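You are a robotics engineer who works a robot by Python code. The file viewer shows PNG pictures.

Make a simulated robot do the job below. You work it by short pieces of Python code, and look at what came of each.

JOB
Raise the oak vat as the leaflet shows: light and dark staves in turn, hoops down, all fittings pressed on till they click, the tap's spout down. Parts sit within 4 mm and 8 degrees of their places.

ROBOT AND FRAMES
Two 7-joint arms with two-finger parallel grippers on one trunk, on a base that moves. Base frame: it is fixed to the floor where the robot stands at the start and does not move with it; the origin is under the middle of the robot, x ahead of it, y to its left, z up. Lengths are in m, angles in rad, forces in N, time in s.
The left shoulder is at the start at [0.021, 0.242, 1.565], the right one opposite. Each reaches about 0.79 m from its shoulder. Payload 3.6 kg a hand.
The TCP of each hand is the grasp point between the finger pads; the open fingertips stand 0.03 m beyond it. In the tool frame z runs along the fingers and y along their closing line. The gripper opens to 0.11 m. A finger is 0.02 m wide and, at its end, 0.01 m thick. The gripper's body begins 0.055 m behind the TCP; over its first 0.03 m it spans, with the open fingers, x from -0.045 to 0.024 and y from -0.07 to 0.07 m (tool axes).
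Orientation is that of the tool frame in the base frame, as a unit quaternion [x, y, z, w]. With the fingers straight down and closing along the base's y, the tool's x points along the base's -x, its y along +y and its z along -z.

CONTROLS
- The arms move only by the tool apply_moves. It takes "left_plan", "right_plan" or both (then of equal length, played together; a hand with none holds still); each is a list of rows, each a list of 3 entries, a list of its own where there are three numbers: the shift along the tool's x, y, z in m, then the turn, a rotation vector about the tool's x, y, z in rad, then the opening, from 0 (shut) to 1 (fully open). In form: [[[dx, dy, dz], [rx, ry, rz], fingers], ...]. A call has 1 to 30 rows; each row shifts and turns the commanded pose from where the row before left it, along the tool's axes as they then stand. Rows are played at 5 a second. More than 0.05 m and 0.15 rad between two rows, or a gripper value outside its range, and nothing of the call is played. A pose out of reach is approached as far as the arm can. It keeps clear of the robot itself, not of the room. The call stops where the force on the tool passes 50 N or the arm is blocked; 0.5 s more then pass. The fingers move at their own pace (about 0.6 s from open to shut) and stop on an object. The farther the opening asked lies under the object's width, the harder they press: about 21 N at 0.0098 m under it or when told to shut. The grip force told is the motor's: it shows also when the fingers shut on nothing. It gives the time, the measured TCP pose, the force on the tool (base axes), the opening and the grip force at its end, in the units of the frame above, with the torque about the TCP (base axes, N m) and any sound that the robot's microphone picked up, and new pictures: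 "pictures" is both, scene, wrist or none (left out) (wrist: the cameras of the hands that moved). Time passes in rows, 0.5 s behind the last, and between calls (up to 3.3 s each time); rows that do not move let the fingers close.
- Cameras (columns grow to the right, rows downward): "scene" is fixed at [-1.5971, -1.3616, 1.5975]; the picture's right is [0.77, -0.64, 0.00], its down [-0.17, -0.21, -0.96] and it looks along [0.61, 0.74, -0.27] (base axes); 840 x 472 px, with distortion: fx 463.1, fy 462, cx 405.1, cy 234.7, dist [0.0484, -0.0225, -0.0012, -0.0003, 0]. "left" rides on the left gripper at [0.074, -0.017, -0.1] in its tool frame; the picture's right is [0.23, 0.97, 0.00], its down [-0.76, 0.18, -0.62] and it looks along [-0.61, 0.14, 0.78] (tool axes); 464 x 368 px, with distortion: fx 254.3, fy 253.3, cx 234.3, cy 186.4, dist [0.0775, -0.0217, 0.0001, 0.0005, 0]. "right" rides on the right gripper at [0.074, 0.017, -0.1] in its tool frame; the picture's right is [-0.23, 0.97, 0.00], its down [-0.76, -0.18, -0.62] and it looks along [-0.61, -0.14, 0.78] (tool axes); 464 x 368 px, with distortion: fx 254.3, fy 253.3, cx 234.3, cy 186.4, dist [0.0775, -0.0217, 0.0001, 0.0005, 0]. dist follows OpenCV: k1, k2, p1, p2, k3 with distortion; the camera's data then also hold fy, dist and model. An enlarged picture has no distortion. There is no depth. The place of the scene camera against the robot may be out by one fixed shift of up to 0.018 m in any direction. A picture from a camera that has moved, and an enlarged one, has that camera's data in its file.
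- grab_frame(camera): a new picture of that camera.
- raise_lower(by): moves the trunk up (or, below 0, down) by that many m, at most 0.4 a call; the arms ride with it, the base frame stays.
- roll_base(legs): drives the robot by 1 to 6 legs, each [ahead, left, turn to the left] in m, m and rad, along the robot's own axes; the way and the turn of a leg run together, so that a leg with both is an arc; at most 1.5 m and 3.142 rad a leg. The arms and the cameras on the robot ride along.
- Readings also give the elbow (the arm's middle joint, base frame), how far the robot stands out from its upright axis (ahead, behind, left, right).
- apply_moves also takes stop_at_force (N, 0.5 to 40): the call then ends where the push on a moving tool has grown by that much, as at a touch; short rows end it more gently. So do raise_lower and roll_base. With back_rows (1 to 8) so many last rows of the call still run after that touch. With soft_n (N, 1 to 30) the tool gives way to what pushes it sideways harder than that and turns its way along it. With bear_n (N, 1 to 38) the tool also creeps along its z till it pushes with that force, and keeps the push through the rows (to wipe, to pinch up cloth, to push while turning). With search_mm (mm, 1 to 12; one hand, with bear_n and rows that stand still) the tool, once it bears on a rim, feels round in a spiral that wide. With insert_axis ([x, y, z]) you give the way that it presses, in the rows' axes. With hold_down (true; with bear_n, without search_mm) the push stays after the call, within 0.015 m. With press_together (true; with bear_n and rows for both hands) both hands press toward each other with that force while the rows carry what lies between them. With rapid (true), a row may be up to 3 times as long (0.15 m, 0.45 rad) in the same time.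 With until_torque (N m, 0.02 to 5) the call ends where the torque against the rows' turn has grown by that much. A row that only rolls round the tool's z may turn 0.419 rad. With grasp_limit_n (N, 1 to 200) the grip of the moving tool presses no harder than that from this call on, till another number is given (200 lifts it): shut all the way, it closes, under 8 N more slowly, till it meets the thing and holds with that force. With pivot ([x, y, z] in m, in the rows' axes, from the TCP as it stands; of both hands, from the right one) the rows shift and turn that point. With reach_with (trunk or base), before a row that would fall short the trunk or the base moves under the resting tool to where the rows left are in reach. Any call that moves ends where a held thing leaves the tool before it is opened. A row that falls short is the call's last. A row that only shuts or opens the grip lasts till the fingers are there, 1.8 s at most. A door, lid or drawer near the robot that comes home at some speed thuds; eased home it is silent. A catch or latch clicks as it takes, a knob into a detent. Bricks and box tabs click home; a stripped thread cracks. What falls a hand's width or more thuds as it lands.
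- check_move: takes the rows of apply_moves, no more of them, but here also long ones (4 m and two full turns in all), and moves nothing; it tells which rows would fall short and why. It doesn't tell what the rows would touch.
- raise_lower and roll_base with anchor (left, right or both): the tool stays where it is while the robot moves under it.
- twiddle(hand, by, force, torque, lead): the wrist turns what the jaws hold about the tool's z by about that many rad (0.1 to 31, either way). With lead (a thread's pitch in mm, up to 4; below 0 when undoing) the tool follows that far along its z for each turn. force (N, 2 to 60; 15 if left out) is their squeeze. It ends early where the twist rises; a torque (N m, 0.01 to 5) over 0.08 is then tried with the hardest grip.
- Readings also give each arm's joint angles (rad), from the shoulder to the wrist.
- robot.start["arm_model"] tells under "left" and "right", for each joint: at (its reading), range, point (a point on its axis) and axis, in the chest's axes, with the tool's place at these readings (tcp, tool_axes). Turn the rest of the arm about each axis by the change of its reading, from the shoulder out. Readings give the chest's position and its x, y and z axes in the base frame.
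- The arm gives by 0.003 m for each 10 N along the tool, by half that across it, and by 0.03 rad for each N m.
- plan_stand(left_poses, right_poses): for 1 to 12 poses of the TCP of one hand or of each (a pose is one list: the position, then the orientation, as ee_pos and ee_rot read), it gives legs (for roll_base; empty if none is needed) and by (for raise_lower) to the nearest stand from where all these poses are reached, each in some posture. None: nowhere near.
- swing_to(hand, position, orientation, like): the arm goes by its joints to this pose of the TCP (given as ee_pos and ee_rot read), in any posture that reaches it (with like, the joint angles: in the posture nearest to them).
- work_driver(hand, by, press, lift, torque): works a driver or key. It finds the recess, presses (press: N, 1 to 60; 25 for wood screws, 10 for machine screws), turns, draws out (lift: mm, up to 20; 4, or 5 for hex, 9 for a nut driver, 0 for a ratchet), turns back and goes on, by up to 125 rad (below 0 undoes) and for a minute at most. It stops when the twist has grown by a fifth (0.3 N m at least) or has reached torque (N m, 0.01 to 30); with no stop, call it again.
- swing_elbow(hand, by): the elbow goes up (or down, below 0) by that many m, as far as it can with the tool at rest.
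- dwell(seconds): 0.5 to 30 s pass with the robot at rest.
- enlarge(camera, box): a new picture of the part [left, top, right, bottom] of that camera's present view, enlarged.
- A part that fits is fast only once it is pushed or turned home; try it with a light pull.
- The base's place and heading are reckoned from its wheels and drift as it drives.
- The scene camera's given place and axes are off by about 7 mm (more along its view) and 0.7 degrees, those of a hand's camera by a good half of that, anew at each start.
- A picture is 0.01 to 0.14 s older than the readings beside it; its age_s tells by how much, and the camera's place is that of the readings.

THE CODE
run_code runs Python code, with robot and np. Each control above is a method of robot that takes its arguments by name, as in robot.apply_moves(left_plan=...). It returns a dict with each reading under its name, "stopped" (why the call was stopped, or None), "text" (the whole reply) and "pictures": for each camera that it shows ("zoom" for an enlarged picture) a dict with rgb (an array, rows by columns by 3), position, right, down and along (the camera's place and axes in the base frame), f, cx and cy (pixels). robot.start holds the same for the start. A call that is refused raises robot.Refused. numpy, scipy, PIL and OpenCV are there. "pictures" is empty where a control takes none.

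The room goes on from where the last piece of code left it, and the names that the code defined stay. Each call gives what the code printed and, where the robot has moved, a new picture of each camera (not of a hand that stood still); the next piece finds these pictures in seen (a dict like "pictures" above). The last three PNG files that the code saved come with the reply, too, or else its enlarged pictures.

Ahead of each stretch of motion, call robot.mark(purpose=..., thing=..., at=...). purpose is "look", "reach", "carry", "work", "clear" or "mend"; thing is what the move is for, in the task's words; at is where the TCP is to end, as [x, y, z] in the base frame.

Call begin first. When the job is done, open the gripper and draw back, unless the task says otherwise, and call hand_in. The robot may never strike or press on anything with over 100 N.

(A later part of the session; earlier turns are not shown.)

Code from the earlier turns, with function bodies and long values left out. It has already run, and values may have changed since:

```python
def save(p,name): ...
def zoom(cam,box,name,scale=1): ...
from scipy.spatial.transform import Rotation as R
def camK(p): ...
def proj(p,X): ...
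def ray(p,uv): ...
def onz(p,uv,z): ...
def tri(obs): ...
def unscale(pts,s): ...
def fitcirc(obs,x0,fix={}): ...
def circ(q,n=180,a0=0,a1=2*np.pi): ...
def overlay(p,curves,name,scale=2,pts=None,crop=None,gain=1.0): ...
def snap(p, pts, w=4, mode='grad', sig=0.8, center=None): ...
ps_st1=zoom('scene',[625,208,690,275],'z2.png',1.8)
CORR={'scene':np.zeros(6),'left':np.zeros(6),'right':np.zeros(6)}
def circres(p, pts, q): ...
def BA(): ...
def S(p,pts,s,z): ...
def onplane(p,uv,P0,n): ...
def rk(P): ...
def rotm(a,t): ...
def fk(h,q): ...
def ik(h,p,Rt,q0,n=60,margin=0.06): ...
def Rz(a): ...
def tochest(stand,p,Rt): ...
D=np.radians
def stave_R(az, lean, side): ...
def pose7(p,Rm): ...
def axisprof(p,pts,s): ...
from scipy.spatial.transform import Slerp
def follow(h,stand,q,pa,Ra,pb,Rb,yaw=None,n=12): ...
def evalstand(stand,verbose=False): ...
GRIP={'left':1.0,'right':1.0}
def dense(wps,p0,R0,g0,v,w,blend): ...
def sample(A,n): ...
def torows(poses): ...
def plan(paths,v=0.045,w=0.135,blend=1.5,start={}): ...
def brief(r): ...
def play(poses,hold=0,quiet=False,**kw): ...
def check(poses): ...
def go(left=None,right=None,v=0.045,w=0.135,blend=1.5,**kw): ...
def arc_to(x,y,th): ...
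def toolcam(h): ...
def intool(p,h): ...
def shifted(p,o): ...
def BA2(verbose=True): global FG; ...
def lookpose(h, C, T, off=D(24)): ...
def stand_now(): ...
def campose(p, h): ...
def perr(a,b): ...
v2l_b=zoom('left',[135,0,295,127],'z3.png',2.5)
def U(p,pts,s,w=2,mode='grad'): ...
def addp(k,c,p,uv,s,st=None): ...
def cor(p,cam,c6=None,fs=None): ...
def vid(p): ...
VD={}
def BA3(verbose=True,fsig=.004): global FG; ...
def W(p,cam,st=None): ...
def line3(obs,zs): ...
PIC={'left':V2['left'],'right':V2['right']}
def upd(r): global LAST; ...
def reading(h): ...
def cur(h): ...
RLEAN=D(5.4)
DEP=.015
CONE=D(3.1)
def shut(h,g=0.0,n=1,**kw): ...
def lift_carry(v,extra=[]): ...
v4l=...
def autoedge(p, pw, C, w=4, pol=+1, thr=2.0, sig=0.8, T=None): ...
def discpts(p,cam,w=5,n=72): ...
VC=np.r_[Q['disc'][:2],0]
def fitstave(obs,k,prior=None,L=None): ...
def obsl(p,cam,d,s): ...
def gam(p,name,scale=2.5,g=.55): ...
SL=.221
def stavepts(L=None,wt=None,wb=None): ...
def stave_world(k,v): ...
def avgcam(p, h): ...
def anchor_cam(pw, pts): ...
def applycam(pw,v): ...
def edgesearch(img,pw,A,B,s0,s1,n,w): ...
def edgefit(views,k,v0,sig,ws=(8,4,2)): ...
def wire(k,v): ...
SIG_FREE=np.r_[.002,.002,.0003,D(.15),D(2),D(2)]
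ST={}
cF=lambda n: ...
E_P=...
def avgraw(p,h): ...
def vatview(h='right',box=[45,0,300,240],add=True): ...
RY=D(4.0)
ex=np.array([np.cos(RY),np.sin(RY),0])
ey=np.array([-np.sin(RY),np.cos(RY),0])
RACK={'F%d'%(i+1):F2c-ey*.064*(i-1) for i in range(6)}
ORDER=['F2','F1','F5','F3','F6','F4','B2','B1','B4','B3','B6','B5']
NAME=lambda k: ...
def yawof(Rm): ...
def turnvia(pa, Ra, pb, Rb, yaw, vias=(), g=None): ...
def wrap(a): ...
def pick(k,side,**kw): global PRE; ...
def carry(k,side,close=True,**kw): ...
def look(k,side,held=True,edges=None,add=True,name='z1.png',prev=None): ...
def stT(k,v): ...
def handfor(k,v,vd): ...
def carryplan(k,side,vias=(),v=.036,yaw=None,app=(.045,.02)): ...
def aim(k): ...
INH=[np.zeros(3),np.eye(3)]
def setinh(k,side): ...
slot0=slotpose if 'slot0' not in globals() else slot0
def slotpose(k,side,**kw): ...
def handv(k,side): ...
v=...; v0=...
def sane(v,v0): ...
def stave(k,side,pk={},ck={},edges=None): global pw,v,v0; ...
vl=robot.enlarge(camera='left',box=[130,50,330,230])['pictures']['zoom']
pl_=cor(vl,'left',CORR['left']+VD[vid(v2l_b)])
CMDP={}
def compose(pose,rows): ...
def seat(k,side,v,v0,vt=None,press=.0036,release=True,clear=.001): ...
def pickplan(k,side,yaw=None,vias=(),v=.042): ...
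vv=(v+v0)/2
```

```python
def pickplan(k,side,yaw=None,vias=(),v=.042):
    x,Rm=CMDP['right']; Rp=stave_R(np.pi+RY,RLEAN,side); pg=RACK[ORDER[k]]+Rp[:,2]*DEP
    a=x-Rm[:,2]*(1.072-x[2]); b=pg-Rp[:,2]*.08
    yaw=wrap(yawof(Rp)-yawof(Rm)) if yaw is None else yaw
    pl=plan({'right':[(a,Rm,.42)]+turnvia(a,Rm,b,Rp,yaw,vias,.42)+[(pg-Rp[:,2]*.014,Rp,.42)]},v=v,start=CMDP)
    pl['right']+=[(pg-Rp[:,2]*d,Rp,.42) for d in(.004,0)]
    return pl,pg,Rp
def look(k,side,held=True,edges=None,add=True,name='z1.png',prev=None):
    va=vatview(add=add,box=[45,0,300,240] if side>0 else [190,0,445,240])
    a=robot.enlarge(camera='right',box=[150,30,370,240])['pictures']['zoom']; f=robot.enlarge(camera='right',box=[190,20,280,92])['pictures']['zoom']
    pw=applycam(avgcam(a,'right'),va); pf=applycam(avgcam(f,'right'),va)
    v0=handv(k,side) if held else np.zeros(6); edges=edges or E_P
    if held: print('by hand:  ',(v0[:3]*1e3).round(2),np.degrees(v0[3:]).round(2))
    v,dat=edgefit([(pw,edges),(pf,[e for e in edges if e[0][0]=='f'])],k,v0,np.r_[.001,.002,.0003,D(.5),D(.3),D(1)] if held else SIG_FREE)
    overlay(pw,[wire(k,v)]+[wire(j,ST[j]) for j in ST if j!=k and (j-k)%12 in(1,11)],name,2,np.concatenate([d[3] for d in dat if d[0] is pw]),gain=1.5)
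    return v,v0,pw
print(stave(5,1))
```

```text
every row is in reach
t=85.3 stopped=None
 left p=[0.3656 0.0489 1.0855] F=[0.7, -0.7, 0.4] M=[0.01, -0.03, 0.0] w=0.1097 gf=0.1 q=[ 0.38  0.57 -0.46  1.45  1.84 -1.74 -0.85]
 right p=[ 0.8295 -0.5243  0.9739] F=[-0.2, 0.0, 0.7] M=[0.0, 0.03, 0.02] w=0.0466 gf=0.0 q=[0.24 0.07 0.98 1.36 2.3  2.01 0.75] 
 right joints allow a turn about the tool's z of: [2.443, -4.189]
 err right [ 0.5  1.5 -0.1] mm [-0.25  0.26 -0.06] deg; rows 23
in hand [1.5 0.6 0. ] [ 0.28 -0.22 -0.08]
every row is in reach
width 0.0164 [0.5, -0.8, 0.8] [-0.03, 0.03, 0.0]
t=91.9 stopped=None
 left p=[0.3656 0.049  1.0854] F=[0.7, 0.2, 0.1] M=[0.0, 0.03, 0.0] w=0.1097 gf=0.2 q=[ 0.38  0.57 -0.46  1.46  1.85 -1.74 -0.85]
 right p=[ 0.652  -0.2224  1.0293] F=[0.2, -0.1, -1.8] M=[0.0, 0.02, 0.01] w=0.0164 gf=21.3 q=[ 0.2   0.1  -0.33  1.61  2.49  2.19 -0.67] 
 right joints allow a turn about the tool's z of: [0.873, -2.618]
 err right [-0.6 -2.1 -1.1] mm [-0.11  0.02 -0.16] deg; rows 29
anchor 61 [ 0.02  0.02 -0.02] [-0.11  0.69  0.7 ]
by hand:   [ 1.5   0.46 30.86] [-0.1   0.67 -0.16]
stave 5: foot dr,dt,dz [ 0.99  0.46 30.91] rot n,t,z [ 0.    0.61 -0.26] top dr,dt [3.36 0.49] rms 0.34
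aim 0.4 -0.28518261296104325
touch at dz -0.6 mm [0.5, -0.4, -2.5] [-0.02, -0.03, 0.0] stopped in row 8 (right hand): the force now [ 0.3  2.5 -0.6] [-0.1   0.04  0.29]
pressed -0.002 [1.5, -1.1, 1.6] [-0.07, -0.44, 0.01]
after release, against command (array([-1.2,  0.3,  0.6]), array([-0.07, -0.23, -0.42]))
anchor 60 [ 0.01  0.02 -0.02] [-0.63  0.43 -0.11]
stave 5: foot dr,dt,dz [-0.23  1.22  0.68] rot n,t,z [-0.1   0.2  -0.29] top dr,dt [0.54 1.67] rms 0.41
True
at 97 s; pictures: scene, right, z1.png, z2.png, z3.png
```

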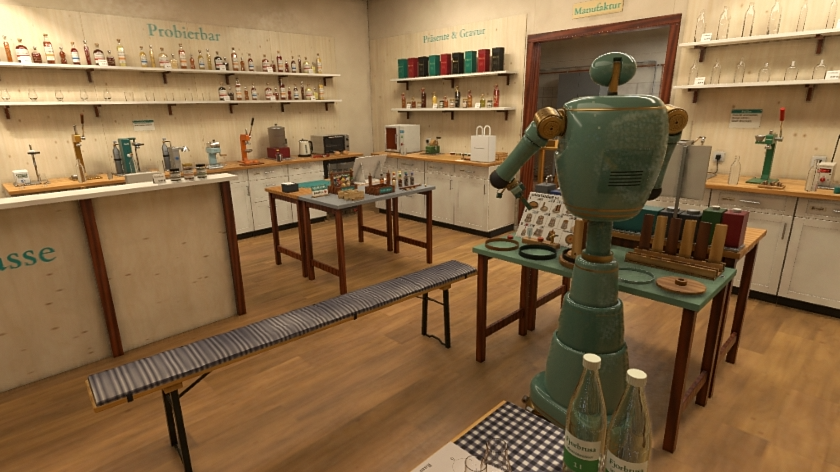

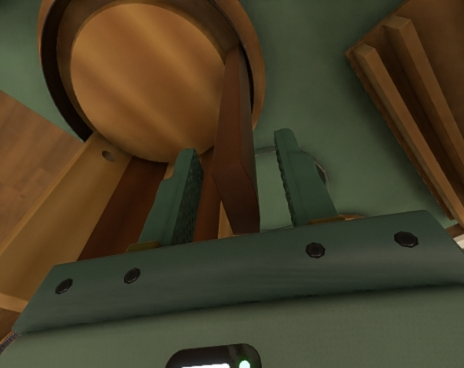

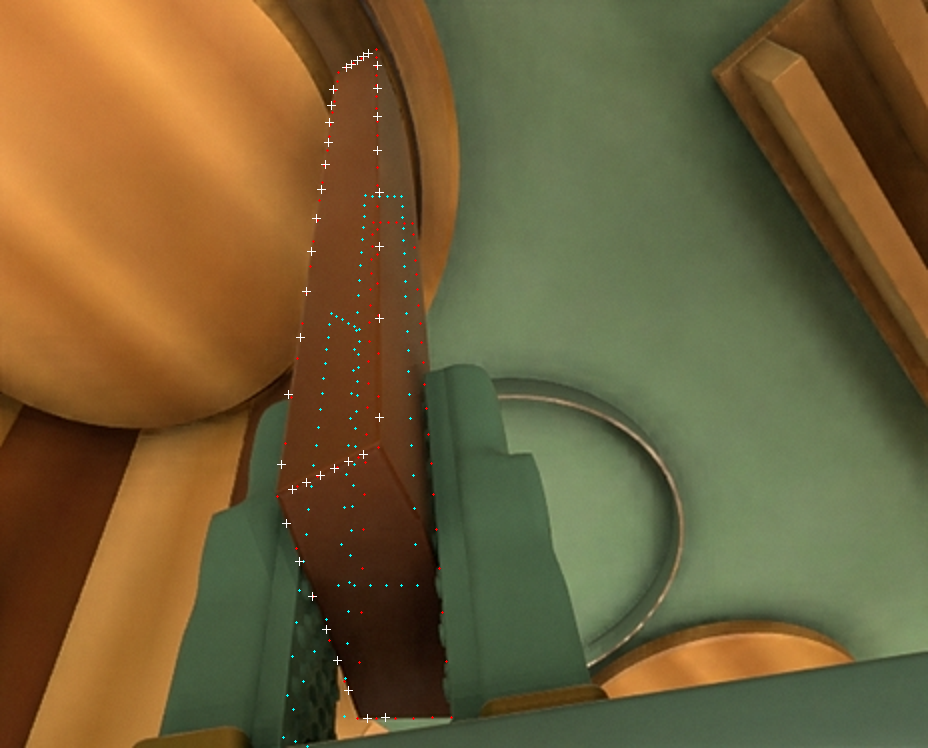

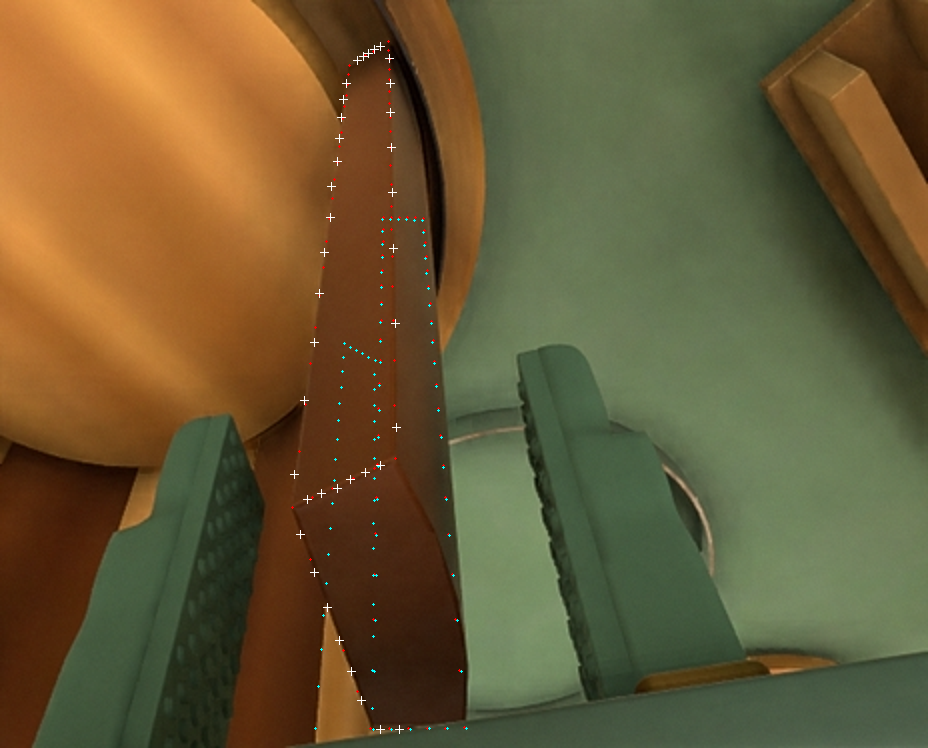

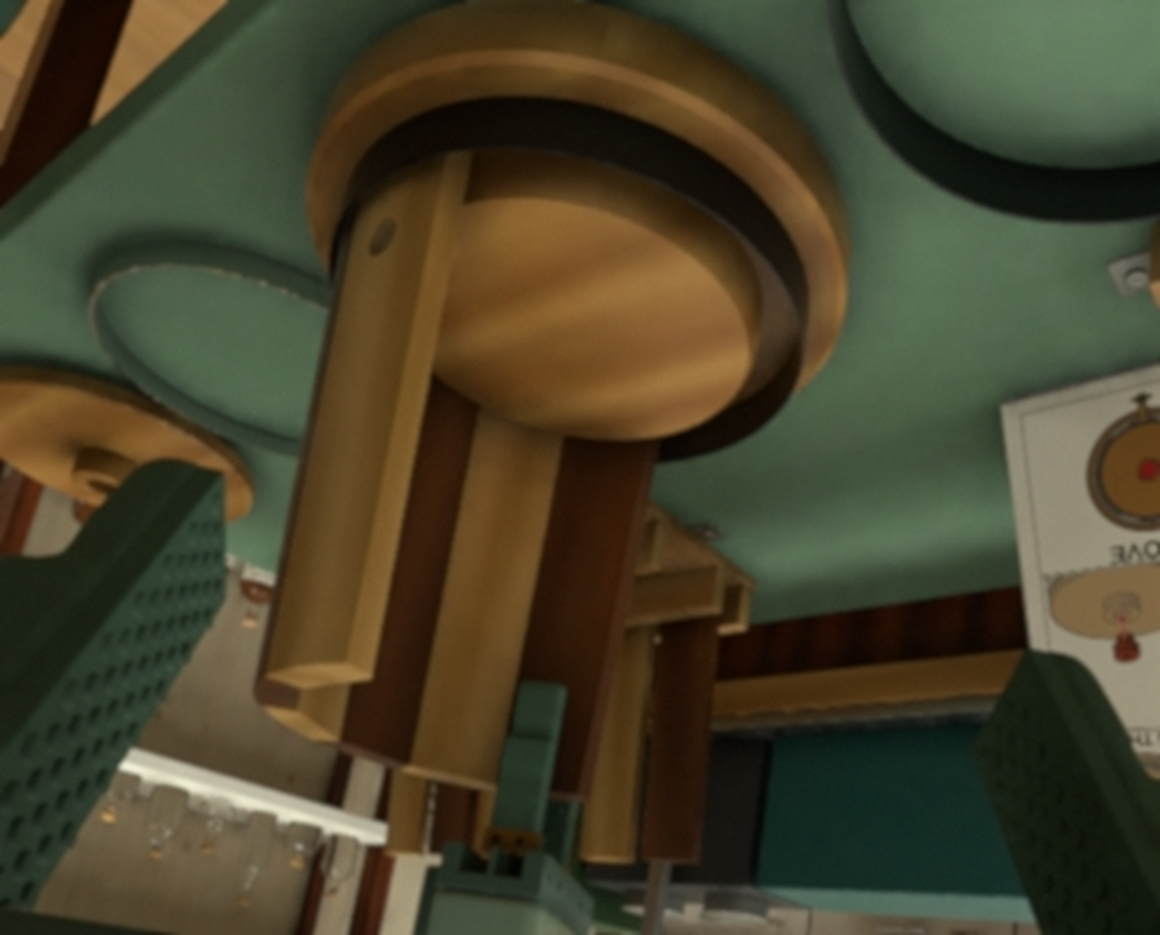

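```python
def boxdist(Pw,c,Rm,half):
    d=np.abs((Pw-c)@Rm)-half; return (np.linalg.norm(np.maximum(d,0),axis=1)+np.minimum(d.max(1),0)).min()
def obstacles(k):
    o={}
    for j in range(k):
        p,Rm=slot0(j,1); o['v%d'%j]=(p+Rm[:,2]*(SL/2-DEP),Rm,np.array([.026,.0085,SL/2]))
    Rp=stave_R(np.pi+RY,RLEAN,1)
    for n in ORDER[k+1:]: o[n]=(RACK[n]+Rp[:,2]*SL/2,Rp,np.array([.027,.0085,SL/2]))
    o['tap']=(np.array([.69,.085,.82]),np.eye(3),np.array([.045,.035,.045])); o['leaf']=(np.array([.85,.19,.9]),Rz(D(12)),np.array([.06,.21,.15]))
    return o
def clearance(poses,k,held=True,skip=(4,5)):
    loc=[[sx*.027,sy*.008,z] for sx in(-1,0,1) for sy in(-1,1) for z in np.linspace(-DEP,SL-DEP,8)] if held else []
    g=.008 if held else .023
    loc+=[[sx*.01,sy*(g+t),z] for sx in(-1,1) for sy in(-1,1) for t in(0,.012) for z in(.03,0,-.03)]+[[x,y,-.055] for x in(-.045,.024) for y in(-.07,.07)]
    loc=np.array(loc); out={}
    ps=poses[skip[0]:len(poses)-skip[1]]
    for a,b in zip(ps,ps[1:]):
        for s in(0,.5):
            Pw=a[0]*(1-s)+b[0]*s+loc@(a[1]*(1-s)+b[1]*s).T
            for n,ob in obstacles(k).items(): out[n]=min(out.get(n,1),boxdist(Pw,*ob))
    out=sorted(out.items(),key=lambda t:t[1])[:3]; print('clearance',[(n,round(d*1e3)) for n,d in out]); return out[0][1]
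def carry(k,side,close=True,**kw):
    pl=carryplan(k,side,**kw); r=check(pl)
    if 'every row' not in r['text'] or clearance(pl['right'],k,skip=(2,5))<.004: return False
    if close:
        r=shut('right'); print('width',r['right_gripper_width'],r['right_ft_force'],r['right_moment'])
        if not .014<r['right_gripper_width']<.018: return False
    robot.mark(purpose='carry',thing=NAME(k),at=list(map(float,slotpose(k,side)[0])))
    r=play(pl,hold=1,pictures='wrist'); return not r['stopped']
pl,pg,Rp=pickplan(6,1); check(pl); clearance(pl['right'],6,False,(1,0))
PRE_=PRE; PRE=(pg,Rp); INH[:]=[np.zeros(3),np.eye(3)]
a=pg-Rp[:,2]*.078
pc=carryplan(6,1,vias=[a-ex*.08],yaw=np.pi); GRIP['right']=.42; print(len(pc['right'])); clearance(pc['right'],6,skip=(2,5))
for kk,sd in((7,-1),(10,-1),(11,-1)):
    Rp=stave_R(np.pi+RY,RLEAN,sd); pg=RACK[ORDER[kk]]+Rp[:,2]*DEP; stn=stand_now(); print(kk,np.linalg.norm(tochest(stn,pg-Rp[:,2]*.19,Rp)[0]-[.0196,-.2416,0]))
```

```text
every row is in reach
clearance [('v5', 13), ('v4', 18), ('B1', 30)]
33
clearance [('B3', 9), ('B1', 10), ('v5', 32)]
7 0.6172774287964848
10 0.6048959250468864
11 0.5937520938329249
at 97 s; pictures: scene
```

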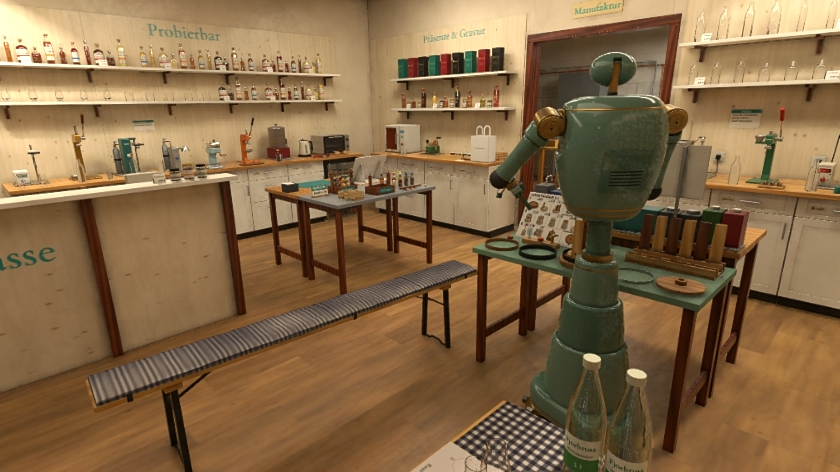

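```python
x,Rm=CMDP['right']; Rp=stave_R(np.pi+RY,RLEAN,1); pg=RACK[ORDER[6]]+Rp[:,2]*DEP
a=x-Rm[:,2]*(1.072-x[2]); b=pg+[0,0,.075]; yaw=wrap(yawof(Rp)-yawof(Rm)); print(np.degrees(yaw))
pl=plan({'right':[(a,Rm,.42)]+turnvia(a,Rm,b,Rp,yaw,(),.42)},v=.042,start=CMDP)
r=check(pl); clearance(pl['right'],6,False,(1,0))
robot.mark(purpose='reach',thing='light stave',at=list(map(float,pg)))
r=play(pl,pictures='wrist')
zoom('right',[100,20,400,250],'z1.png',2)
pw=avgcam(PIC['right'],'right')
def racktop(n): 
    c=RACK[n]+.0015*ex; return np.array([c+ex*a+ey*b for a,b in((-.0066,.024),(-.0066,-.024),(.0066,.0204),(.0066,-.0204))])
pz=robot.enlarge(camera='right',box=[130,0,370,240])['pictures']['zoom']; overlay(avgcam(pz,'right'),[racktop(n) for n in ORDER[6:]],'z1.png',2.5,gain=1.5)
```

```text
-150.1756856583505
every row is in reach
clearance [('v5', 13), ('v4', 18), ('B1', 29)]
t=101.6 stopped=None
 left p=[0.3655 0.0489 1.0854] F=[0.2, 0.3, -0.1] M=[0.0, 0.0, 0.01] w=0.1097 gf=0.0 q=[ 0.38  0.57 -0.46  1.46  1.85 -1.74 -0.85]
 right p=[ 0.9274 -0.3899  1.0505] F=[0.2, -0.7, -0.1] M=[0.02, 0.03, 0.03] w=0.0465 gf=0.1 q=[0.65 0.22 0.75 0.94 2.18 2.04 0.99] 
 right joints allow a turn about the tool's z of: [2.094, -4.189]
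 err right [-1.5 -0.3  0.7] mm [-0.32 -0.07 -0.44] deg; rows 23
at 102 s; pictures: scene, right, z1.png
```

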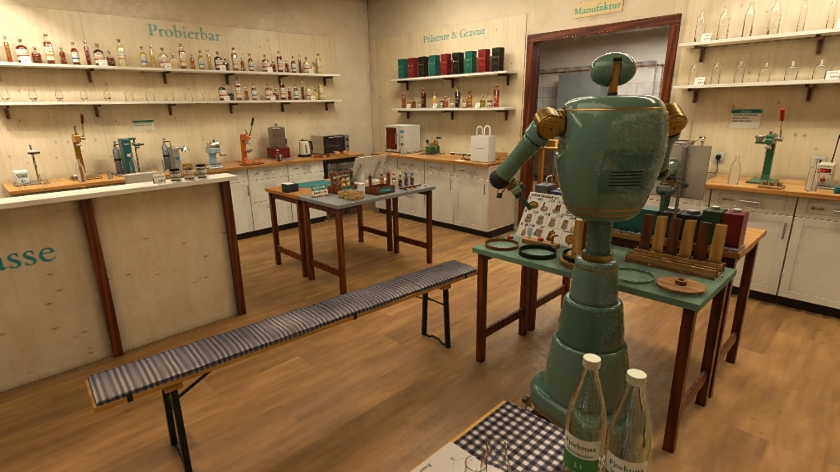

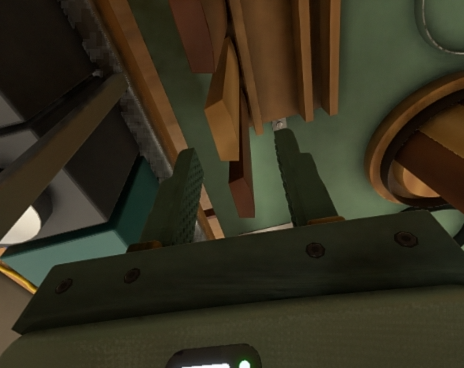

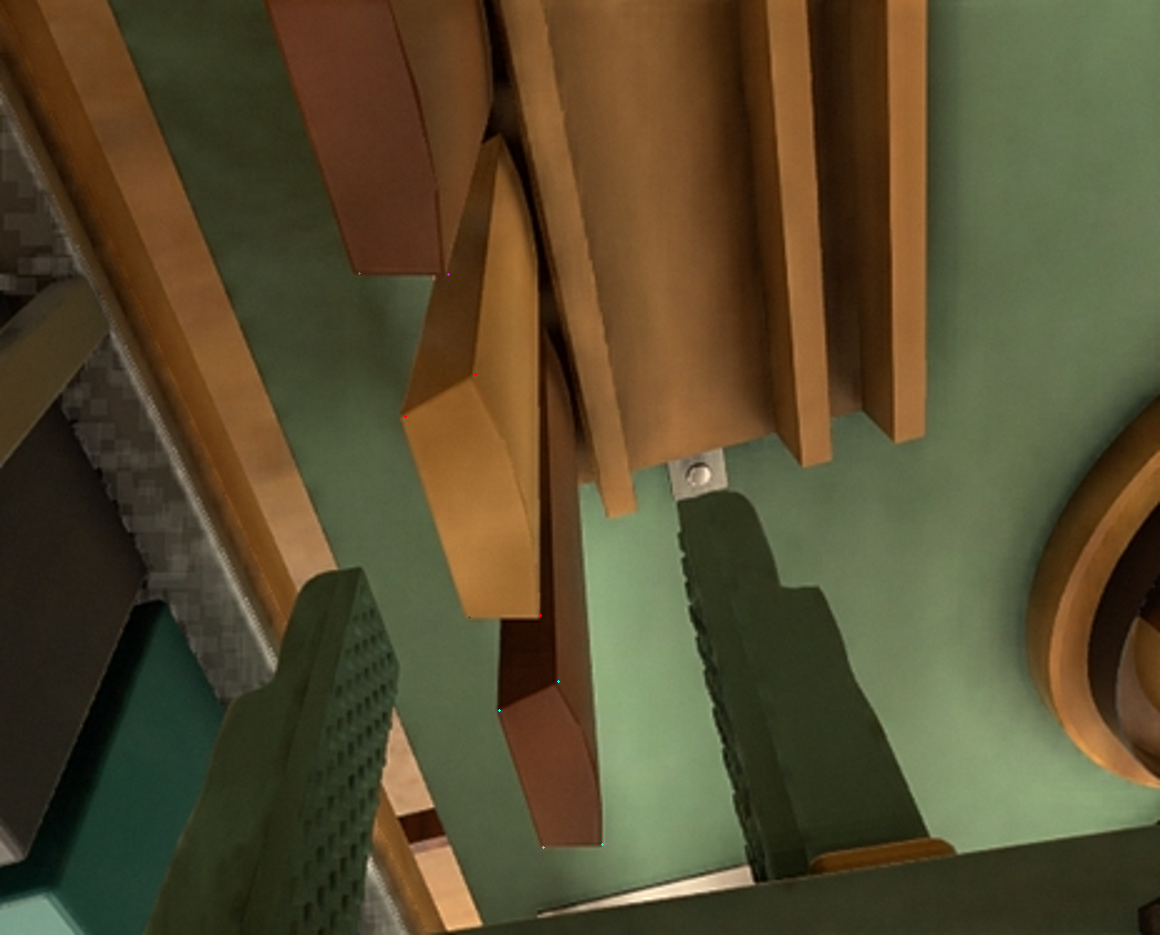

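```python
print('pole',tri([(avgcam(pz,'right'),unscale([(60,345)],2.5)),(W(ps_st1,'scene'),unscale([(975,100)],1.8))]))
r=upd(robot.raise_lower(by=-float(cur('right')[0][2]-pg[2]),anchor='left',stop_at_force=8)); brief(r); print(r['chest position'])
PRE=cur('right'); print(perr(PRE,(pg,Rp))); setinh(6,1)
if np.abs(PRE[0]-pg).max()<.004 and not r['stopped']:
    a=PRE[0]-PRE[1][:,2]*.078
    if carry(6,1,vias=[a-ex*.08],yaw=np.pi+wrap(yawof(slotpose(6,1)[1])-yawof(PRE[1])-np.pi)):
        v,v0,pw=look(6,1)
        zoom('left',[100,0,330,230],'z3.png',2.5)
```

```text
pole (array([ 0.989 , -0.4271,  0.9877]), [0.003499403164498277, 0.00349940316449809])
t=106.7 stopped=None
 left p=[0.3654 0.0492 1.0856] F=[0.1, 0.8, 0.2] M=[0.03, 0.03, -0.02] w=0.1097 gf=0.0 q=[ 0.46  0.69 -0.48  1.66  1.99 -1.82 -0.62]
 right p=[ 0.9257 -0.3897  0.9724] F=[-0.6, 0.8, 0.0] M=[-0.02, 0.02, -0.02] w=0.0465 gf=0.1 q=[0.82 0.08 1.14 0.98 1.84 1.9  0.86] 
 
[0.2734, -0.4005, 1.4215]
(array([-2.6,  0.4, -0.4]), array([-0.26, -0.14, -0.29]))
in hand [ 0.5 -2.5 -0.7] [-0.12 -0.24 -0.32]
every row is in reach
clearance [('B3', 9), ('B1', 9), ('v5', 32)]
width 0.0165 [0.6, -0.1, 1.4] [-0.01, -0.01, -0.07]
t=115.2 stopped=None
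 left p=[0.3654 0.0491 1.0854] F=[-0.2, -0.1, 0.1] M=[0.0, 0.01, 0.03] w=0.1097 gf=0.0 q=[ 0.46  0.69 -0.48  1.67  1.99 -1.83 -0.62]
 right p=[ 0.6608 -0.1742  1.0317] F=[-0.4, -0.1, -1.4] M=[0.01, -0.01, -0.02] w=0.0165 gf=21.1 q=[ 0.32 -0.15 -0.14  1.65  1.99  2.53 -1.64] 
 right joints allow a turn about the tool's z of: [0.0, -2.094]
 err right [-0.4 -0.2  1. ] mm [ 0.16  0.16 -0.24] deg; rows 33
anchor 63 [ 0.   -0.01 -0.  ] [0.03 0.12 0.22]
by hand:   [ 0.04  3.44 32.96] [ 0.17  0.85 -0.24]
stave 6: foot dr,dt,dz [-0.58  2.93 33.16] rot n,t,z [-0.08  1.03 -0.1 ] top dr,dt [3.39 3.28] rms 0.39
at 115 s; pictures: scene, right, z1.png, z3.png
```

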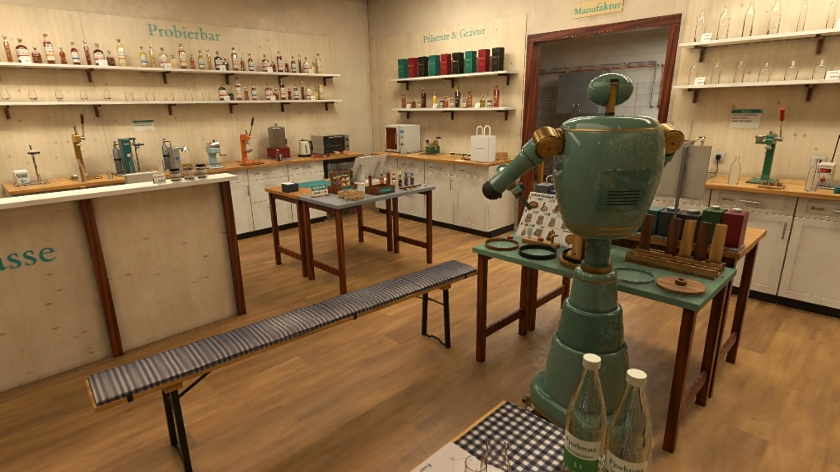

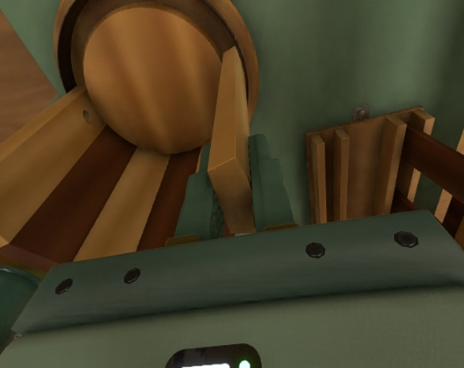

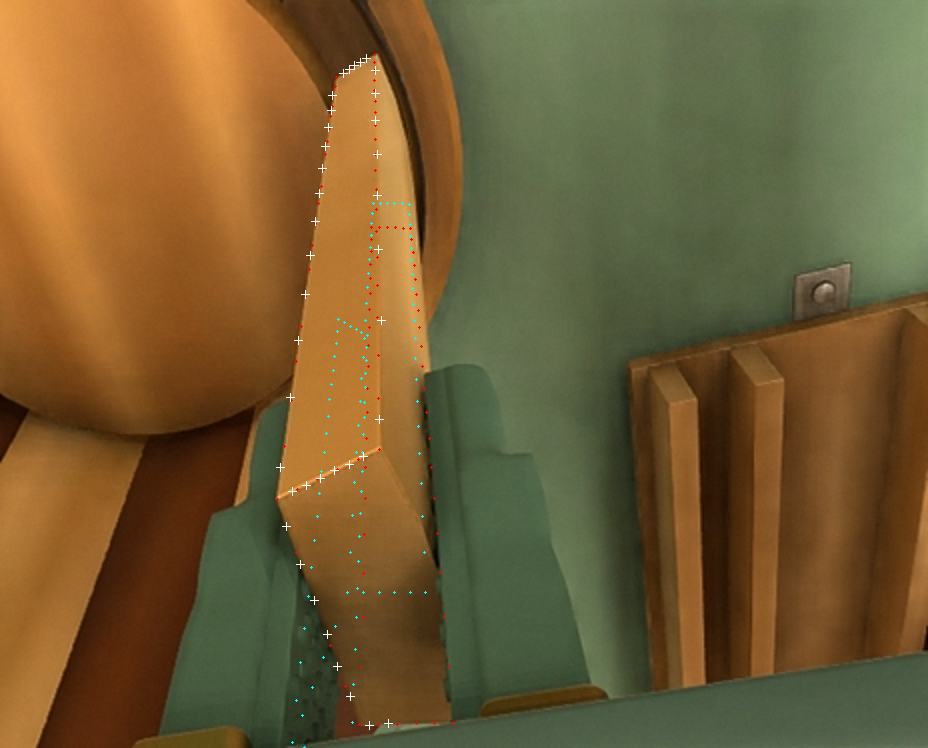

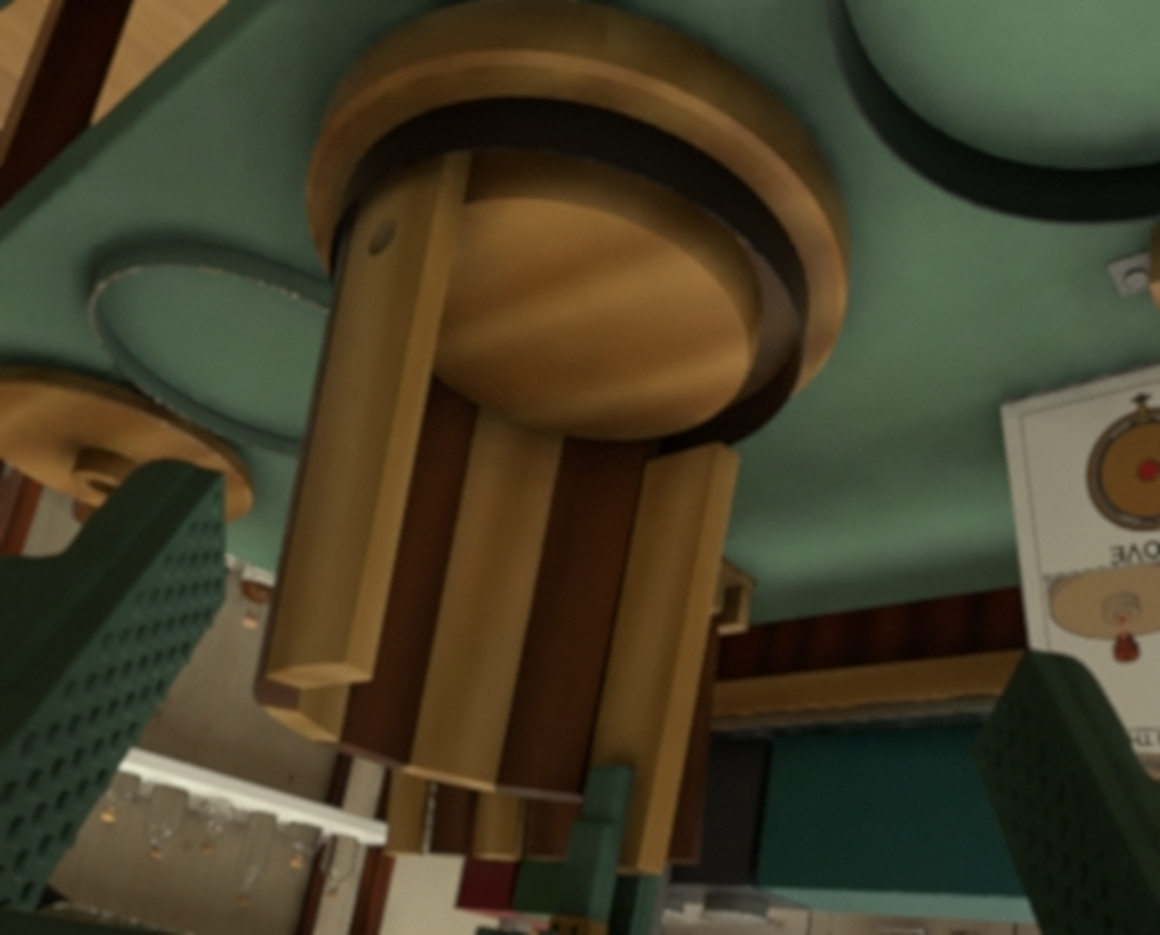

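```python
if sane(v,v0) and seat(6,1,v,v0):
    ST[6],_,pw=look(6,1,held=False,name='z2.png')
    zoom('left',[100,0,330,230],'z3.png',2.5)
def vline(obs):
    A=[];b=[]
    for p,uv in obs:
        c,d=ray(p,uv)
        for e in d: n=np.array([-e[1],e[0]]);n/=np.linalg.norm(n);A.append(n);b.append(n@c[:2])
    A=np.array(A);b=np.array(b); x=np.linalg.lstsq(A,b,rcond=None)[0]; return x,A@x-b
print(vline([(cor(pz,'right'),unscale([(60,345),(10,390)],2.5)),(W(ps_st1,'scene'),unscale([(975,100)],1.8)),(W(v4l,'left'),unscale([(656,900)],2.5))]))
```

```text
aim 0.4 -0.28518261296104325
touch at dz -0.5 mm [0.0, 0.0, -0.8] [0.0, 0.01, -0.03] stopped in row 8 (right hand): the force now [-0.6  0.7 -0.5] [-0.12  0.15  0.29]
pressed 0 [2.2, 0.6, -1.9] [0.13, -0.27, 0.0]
after release, against command (array([ 0.3, -0.9, -0. ]), array([-0.15, -0.6 , -0.04]))
anchor 52 [ 0.01  0.01 -0.01] [-0.05  0.42  0.93]
stave 6: foot dr,dt,dz [-1.35  0.25  0.  ] rot n,t,z [-0.21  0.33  0.14] top dr,dt [-0.07  1.01] rms 0.27
(array([ 1.0326, -0.4067]), array([-0.001 ,  0.0004,  0.0007, -0.0001]))
at 120 s; pictures: scene, right, z2.png, z3.png
```

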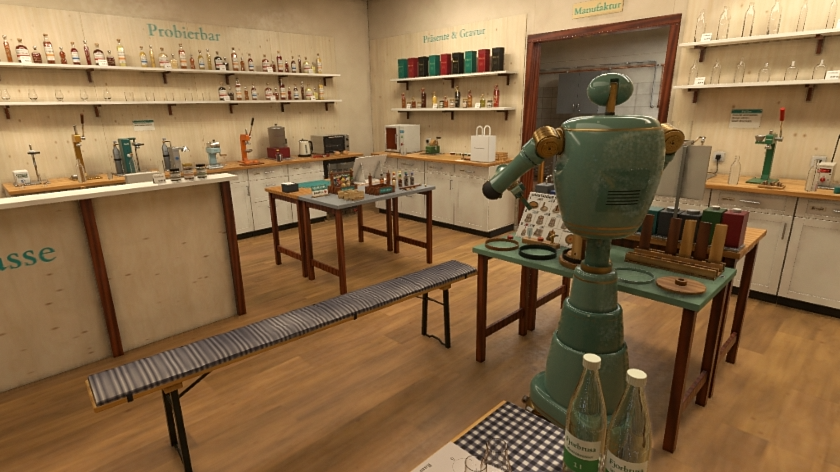

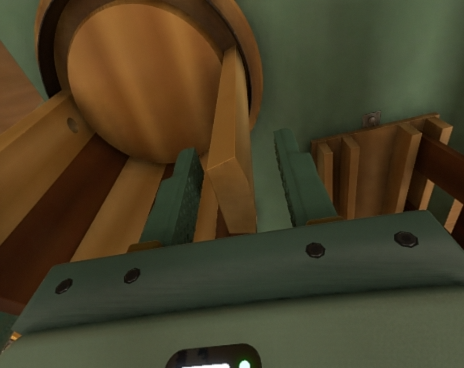

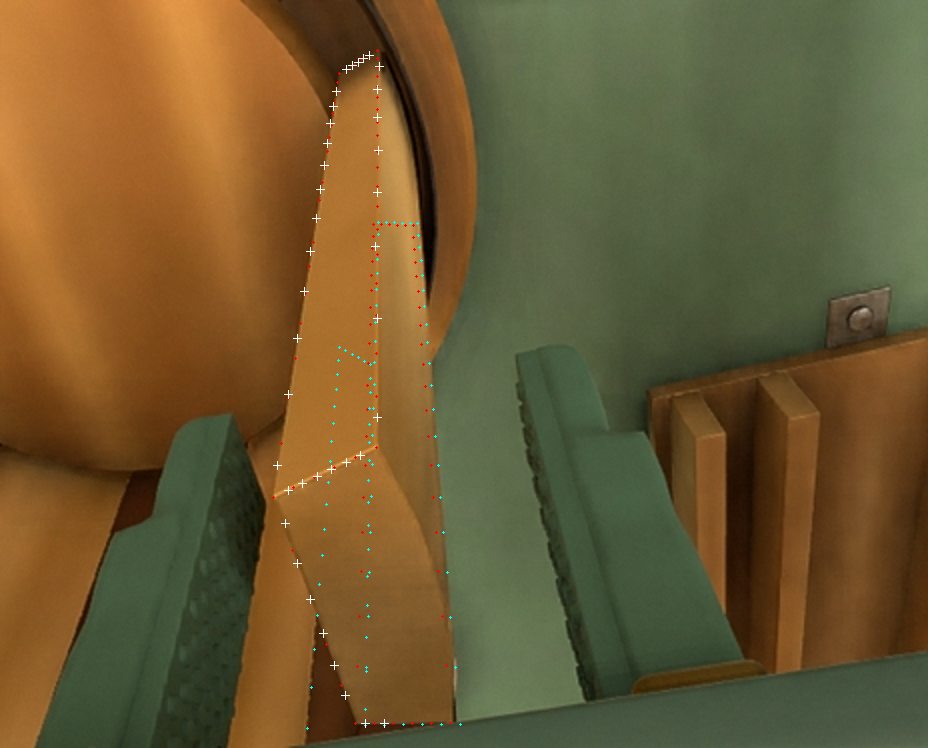

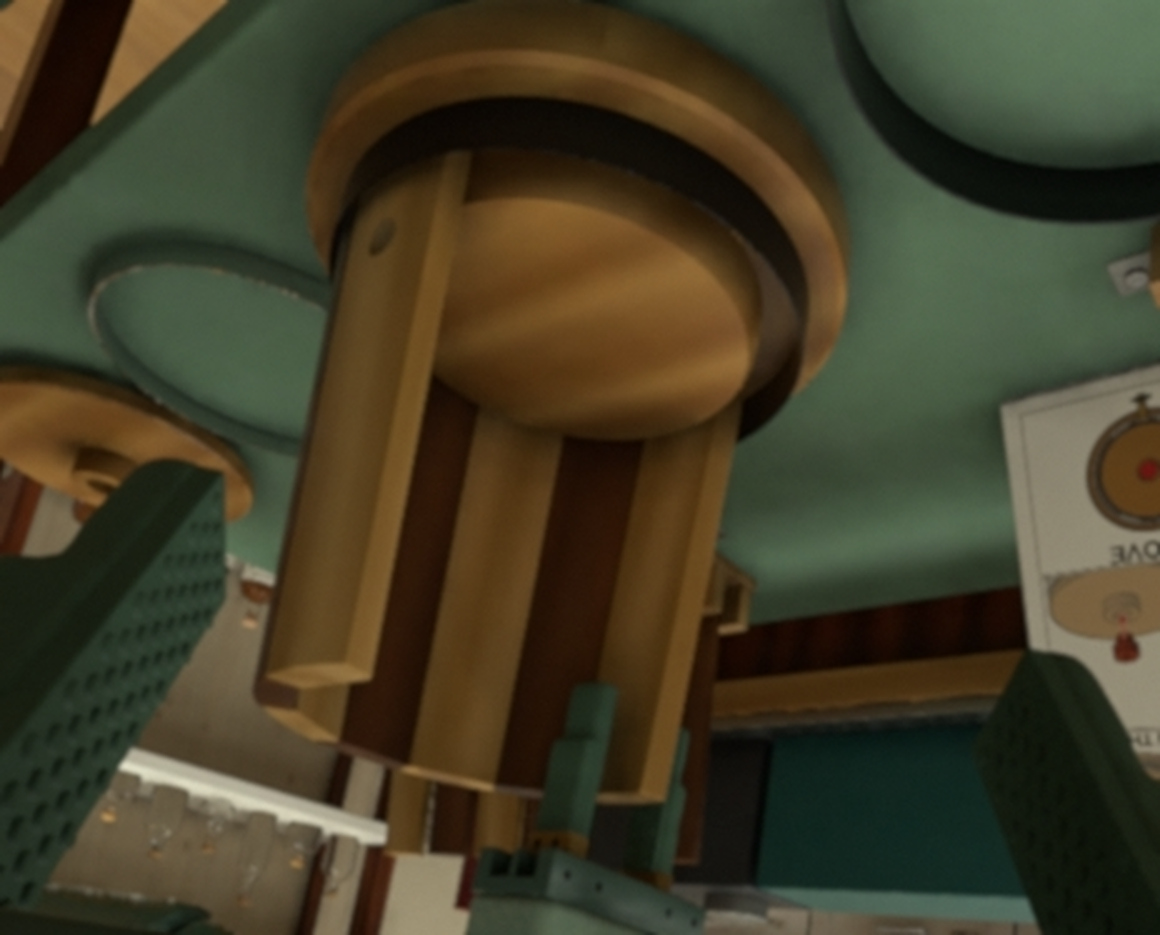

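```python
def clearance(poses,k,held=True,skip=(4,5)):
    loc=[[sx*.027,sy*.008,z] for sx in(-1,0,1) for sy in(-1,1) for z in np.linspace(-DEP,SL-DEP,8)] if held else []
    g=.008 if held else .023
    loc+=[[sx*.01,sy*(g+t),z] for sx in(-1,1) for sy in(-1,1) for t in(0,.012) for z in(.03,0,-.03)]+[[x,y,z] for x in(-.045,-.01,.024) for y in(-.07,-.035,.035,.07) for z in(-.055,-.11)]+[[.074+x,.017+y,-.1+z] for x in(-.02,.025) for y in(-.02,.02) for z in(-.02,.02)]
    loc=np.array(loc); out={}; obs=obstacles(k); obs['post']=(np.array([1.033,-.407,1.1]),np.eye(3),np.array([.009,.009,.35])); obs['lefthand']=(np.array([.33,.09,1.1]),Rz(D(-45)),np.array([.085,.075,.06]))
    ps=poses[skip[0]:len(poses)-skip[1]]
    for a,b in zip(ps,ps[1:]):
        for s in(0,.5):
            Pw=a[0]*(1-s)+b[0]*s+loc@(a[1]*(1-s)+b[1]*s).T
            for n,ob in obs.items(): out[n]=min(out.get(n,1),boxdist(Pw,*ob))
    out=sorted(out.items(),key=lambda t:t[1])[:3]; print('clearance',[(n,round(d*1e3)) for n,d in out]); return out[0][1]
def pick(k,side,**kw):
    global PRE
    pl,pg,Rp=pickplan(k,side,**kw); r=check(pl)
    if 'every row' not in r['text'] or clearance(pl['right'],k,False,(1,0))<.004: return False
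    robot.mark(purpose='reach',thing=NAME(k),at=list(map(float,pg)))
    r=play(pl,pictures='wrist'); PRE=cur('right'); return not r['stopped']
def polar(az,r,z): return VC+np.array([r*np.cos(D(az)),r*np.sin(D(az)),z])
E_T=[('tocw','ticw',.15,.85,6),('ticw','ticcw',.1,.85,6),('ticcw','toccw',.1,.4,2),('ticw','ficw',.02,.12,4),('tocw','focw',.02,.12,4)]
def leftcam(box=[130,0,330,230]):
    p=robot.enlarge(camera='left',box=box)['pictures']['zoom']; q=dict(p)
    for kk in('position','right','down','along'): q[kk]=v2l_b[kk]
    return W(q,'left')
def look2(k,held=True,name='z1.png',lname='z3.png'):
    v0=handv(k,-1) if held else np.array([-.0006,.0009,0,0,0,0])
    a=robot.enlarge(camera='right',box=[150,30,370,240])['pictures']['zoom']; pw=avgcam(a,'right')
    if held: print('by hand:  ',(v0[:3]*1e3).round(2),np.degrees(v0[3:]).round(2),'top dt',(v0[1]-v0[3]*SL)*1e3)
    v,dat=edgefit([(pw,E_T)],k,v0,np.r_[.001,.001,.0003,D(.1),D(.3),D(1)] if held else np.r_[.0005,.002,.0003,D(.1),D(2),D(2)])
    overlay(pw,[wire(k,v)]+[wire(j,ST[j]) for j in ST if j!=k and (j-k)%12 in(1,11)],name,2,np.concatenate([d[3] for d in dat]),gain=1.5)
    overlay(leftcam(),[wire(k,v),wire(0,ST[0]),wire(k-1,ST[k-1])],lname,3,gain=1.5)
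    return v,v0,pw
if pick(7,-1):
    setinh(7,-1); a=PRE[0]-PRE[1][:,2]*.078
    if carry(7,-1,vias=[a-ex*.06,polar(0,.17,1.057)]):
        v,v0,pw=look2(7)
```

```text
every row is in reach
clearance [('v6', 14), ('v5', 16), ('post', 36)]
t=123.3 stopped=None
 left p=[0.3656 0.049  1.0855] F=[-0.2, -0.7, 0.6] M=[-0.01, -0.02, -0.01] w=0.1097 gf=0.0 q=[ 0.46  0.69 -0.48  1.66  1.99 -1.82 -0.62]
 right p=[ 0.924  -0.3263  0.9757] F=[0.9, -0.1, -0.5] M=[0.0, 0.01, -0.03] w=0.0461 gf=0.1 q=[ 0.7   0.28  0.4   0.81  2.47  1.97 -1.88] 
 right joints allow a turn about the tool's z of: [5.061, -1.222]
 err right [-0.1 -0.7  1.3] mm [-0.12 -0.26 -0.12] deg; rows 15
in hand [0.7 0.2 1.3] [ 0.25  0.13 -0.13]
right hand would fall short: row 19 (row 19: the arm would meet the robot's body; short by 0.018 m and 0.14 rad; another posture of the arm reaches the last pose; with reach_with the robot looks for a place from which the rows are in reach)
at 123 s; pictures: scene, right
```

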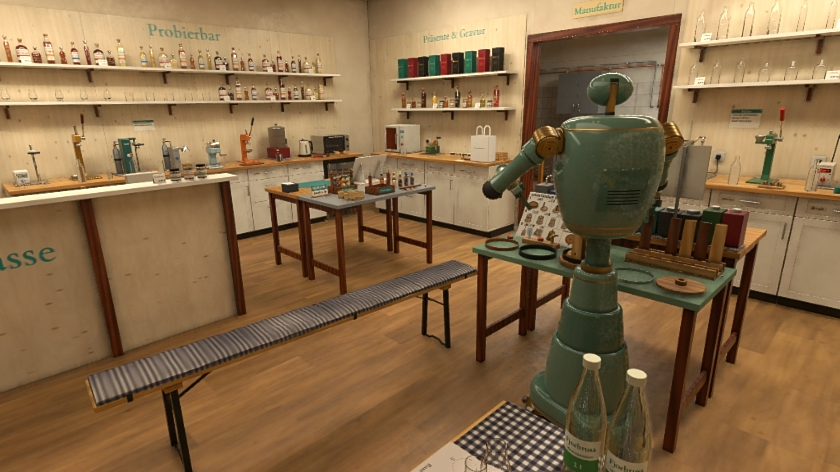

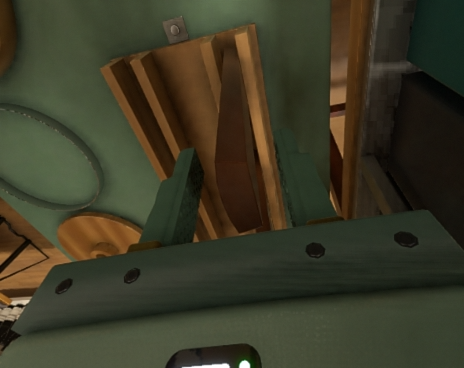

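```python
def qcheck(poses):
    rows={h+'_plan':torows(p if len(p)<=31 else [p[i] for i in np.linspace(0,len(p)-1,31).round().astype(int)]) for h,p in poses.items()}
    return robot.check_move(**rows)['text']
def carry(k,side,close=True,vias=(),**kw):
    for vv,dz,sc in [(v_,dz,sc) for sc in(1,1.12) for dz in(0,-.012,.015) for v_ in(.036,.032,.028)]:
        vs=[np.array(p)+[0,0,dz] if i==0 else VC+(np.array(p)-VC)*[sc,sc,1]+[0,0,dz] for i,p in enumerate(vias)]
        pl=carryplan(k,side,vias=vs,v=vv,**kw); t=qcheck(pl)
        if 'every row' in t: break
        print(vv,dz,sc,t[:110])
    else: GRIP['right']=.42; return False
    if clearance(pl['right'],k,skip=(2,5))<.004: GRIP['right']=.42; return False
    if close:
        r=shut('right'); print('width',r['right_gripper_width'],r['right_ft_force'],r['right_moment'])
        if not .014<r['right_gripper_width']<.018: return False
    robot.mark(purpose='carry',thing=NAME(k),at=list(map(float,slotpose(k,side)[0])))
    r=play(pl,hold=1,pictures='wrist'); print(r['right_elbow']); return not r['stopped']
a=PRE[0]-PRE[1][:,2]*.078
if carry(7,-1,vias=[a-ex*.06,polar(0,.17,1.057)]):
    v,v0,pw=look2(7)
```

```text
0.036 0 1 right hand would fall short: row 19 (row 19: the arm would meet the robot's body; short by 0.018 m and 0.14 ra
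0.032 0 1 right hand would fall short: row 19 (row 19: the arm would meet the robot's body; short by 0.018 m and 0.14 ra
0.028 0 1 right hand would fall short: row 19 (row 19: the arm would meet the robot's body; short by 0.009 m and 0.07 ra
0.036 -0.012 1 right hand would fall short: row 18 (row 18: the arm would meet the robot's body; short by 0.018 m and 0.14 ra
0.032 -0.012 1 right hand would fall short: row 22 (row 22: the arm would meet the robot's body; short by 0.019 m and 0.14 ra
0.028 -0.012 1 right hand would fall short: row 18 (row 18: the arm would meet the robot's body; short by 0.009 m and 0.07 ra
0.036 0.015 1 right hand would fall short: row 20 (row 20: the arm would meet the robot's body; short by 0.019 m and 0.14 ra
0.032 0.015 1 right hand would fall short: row 19 (row 19: the arm would meet the robot's body; short by 0.008 m and 0.052 r
0.028 0.015 1 right hand would fall short: row 21 (row 21: the arm would meet the robot's body; short by 0.009 m and 0.07 ra
0.036 0 1.12 right hand would fall short: row 19 (row 19: the arm would meet the robot's body; short by 0.008 m and 0.052 r
0.032 0 1.12 right hand would fall short: row 19 (row 19: the arm would meet the robot's body; short by 0.009 m and 0.07 ra
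0.028 0 1.12 right hand would fall short: row 21 (row 21: the arm would meet the robot's body; short by 0.009 m and 0.07 ra
0.036 -0.012 1.12 right hand would fall short: row 18 (row 18: the arm would meet the robot's body; short by 0.009 m and 0.07 ra
0.032 -0.012 1.12 right hand would fall short: row 19 (row 19: the arm would meet the robot's body; short by 0.018 m and 0.14 ra
0.028 -0.012 1.12 right hand would fall short: row 22 (row 22: the arm would meet the robot's body; short by 0.019 m and 0.14 ra
0.036 0.015 1.12 right hand would fall short: row 20 (row 20: the arm would meet the robot's body; short by 0.018 m and 0.122 r
0.032 0.015 1.12 right hand would fall short: row 20 (row 20: the arm would meet the robot's body; short by 0.019 m and 0.14 ra
0.028 0.015 1.12 right hand would fall short: row 20 (row 20: the arm would meet the robot's body; short by 0.019 m and 0.14 ra
at 123 s; pictures: scene
```

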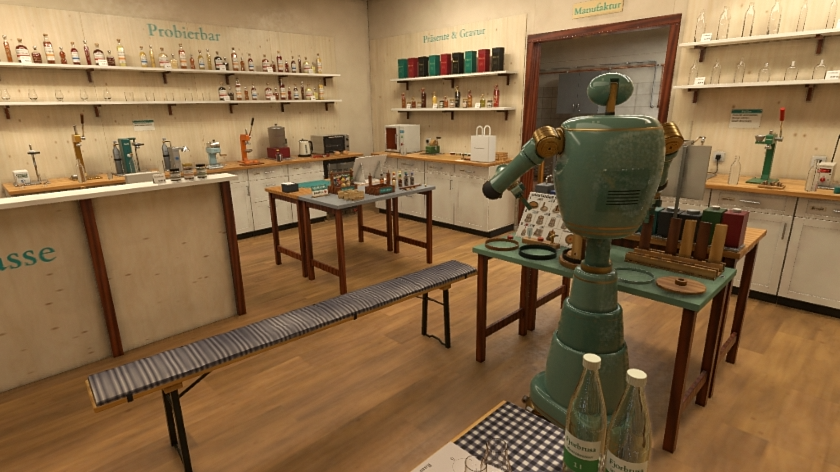

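```python
a=PRE[0]-PRE[1][:,2]*.078
pl=carryplan(7,-1,vias=[a-ex*.06,polar(0,.19,1.057)],v=.032); print(len(pl['right']),qcheck(pl)); print([np.round(p[0],3) for p in pl['right'][17:21]])
def front(pa,Ra,pb,Rb,yaw,vias,fr):
    sl=Slerp([0,1],R.from_matrix([Ra,Rz(-yaw)@Rb])); return [(p,Rz(yaw*s)@sl(s).as_matrix(),0) for p,s in zip(list(vias)+[pb],list(fr)+[1])]
def carryplan2(k,side,vias,fr,v=.036,app=(.045,.02)):
    x,Rm=PRE; a=x-Rm[:,2]*.078; ln=CONE-D(.7)
    ph,Rh=slotpose(k,side,dz=.032,dr=.001,dt=.003,lean=ln); pm,_=slotpose(k,side,dz=.052,dr=.002,dt=.003,lean=ln); pa,_=slotpose(k,side,dz=.06,dr=app[0],dt=app[1],lean=ln)
    yaw=wrap(yawof(Rh)-yawof(Rm)); GRIP['right']=0
    pl=plan({'right':[(a,Rm,0)]+front(a,Rm,pa,Rh,yaw,vias,fr)+[(pm,Rh,0)]},v=v,start={'right':PRE})
    pl['right']+=[(pm+(ph-pm)*s,Rh,0.) for s in(.4,.75,1)]; GRIP['right']=.42
    return pl
for fr in[(.1,.4),(.15,.55),(.3,.85),(.4,.95)]:
    pl=carryplan2(7,-1,[a-ex*.06,polar(0,.18,1.057)],fr); print(fr,len(pl['right']),qcheck(pl)[:150]); clearance(pl['right'],7,skip=(2,5))
```

```text
29 right hand would fall short: row 19 (row 19: the arm would meet the robot's body; short by 0.009 m and 0.07 rad; another posture of the arm reaches the last pose; with reach_with the robot looks for a place from which the rows are in reach)
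[array([ 0.749, -0.169,  1.057]), array([ 0.735, -0.156,  1.058]), array([ 0.722, -0.143,  1.058]), array([ 0.708, -0.129,  1.059])]
(0.1, 0.4) 29 every row is in reach
clearance [('v6', 21), ('post', 35), ('v5', 48)]
(0.15, 0.55) 29 every row is in reach
clearance [('v6', 26), ('post', 35), ('v5', 52)]
(0.3, 0.85) 29 right hand would fall short: row 22 (row 22: the arm would meet the robot's body; short by 0.012 m and 0.035 rad; another posture of the arm reaches t
clearance [('v6', 28), ('post', 33), ('v5', 57)]
(0.4, 0.95) 31 every row is in reach
clearance [('v6', 28), ('post', 32), ('v5', 58)]
at 123 s; pictures: scene
```

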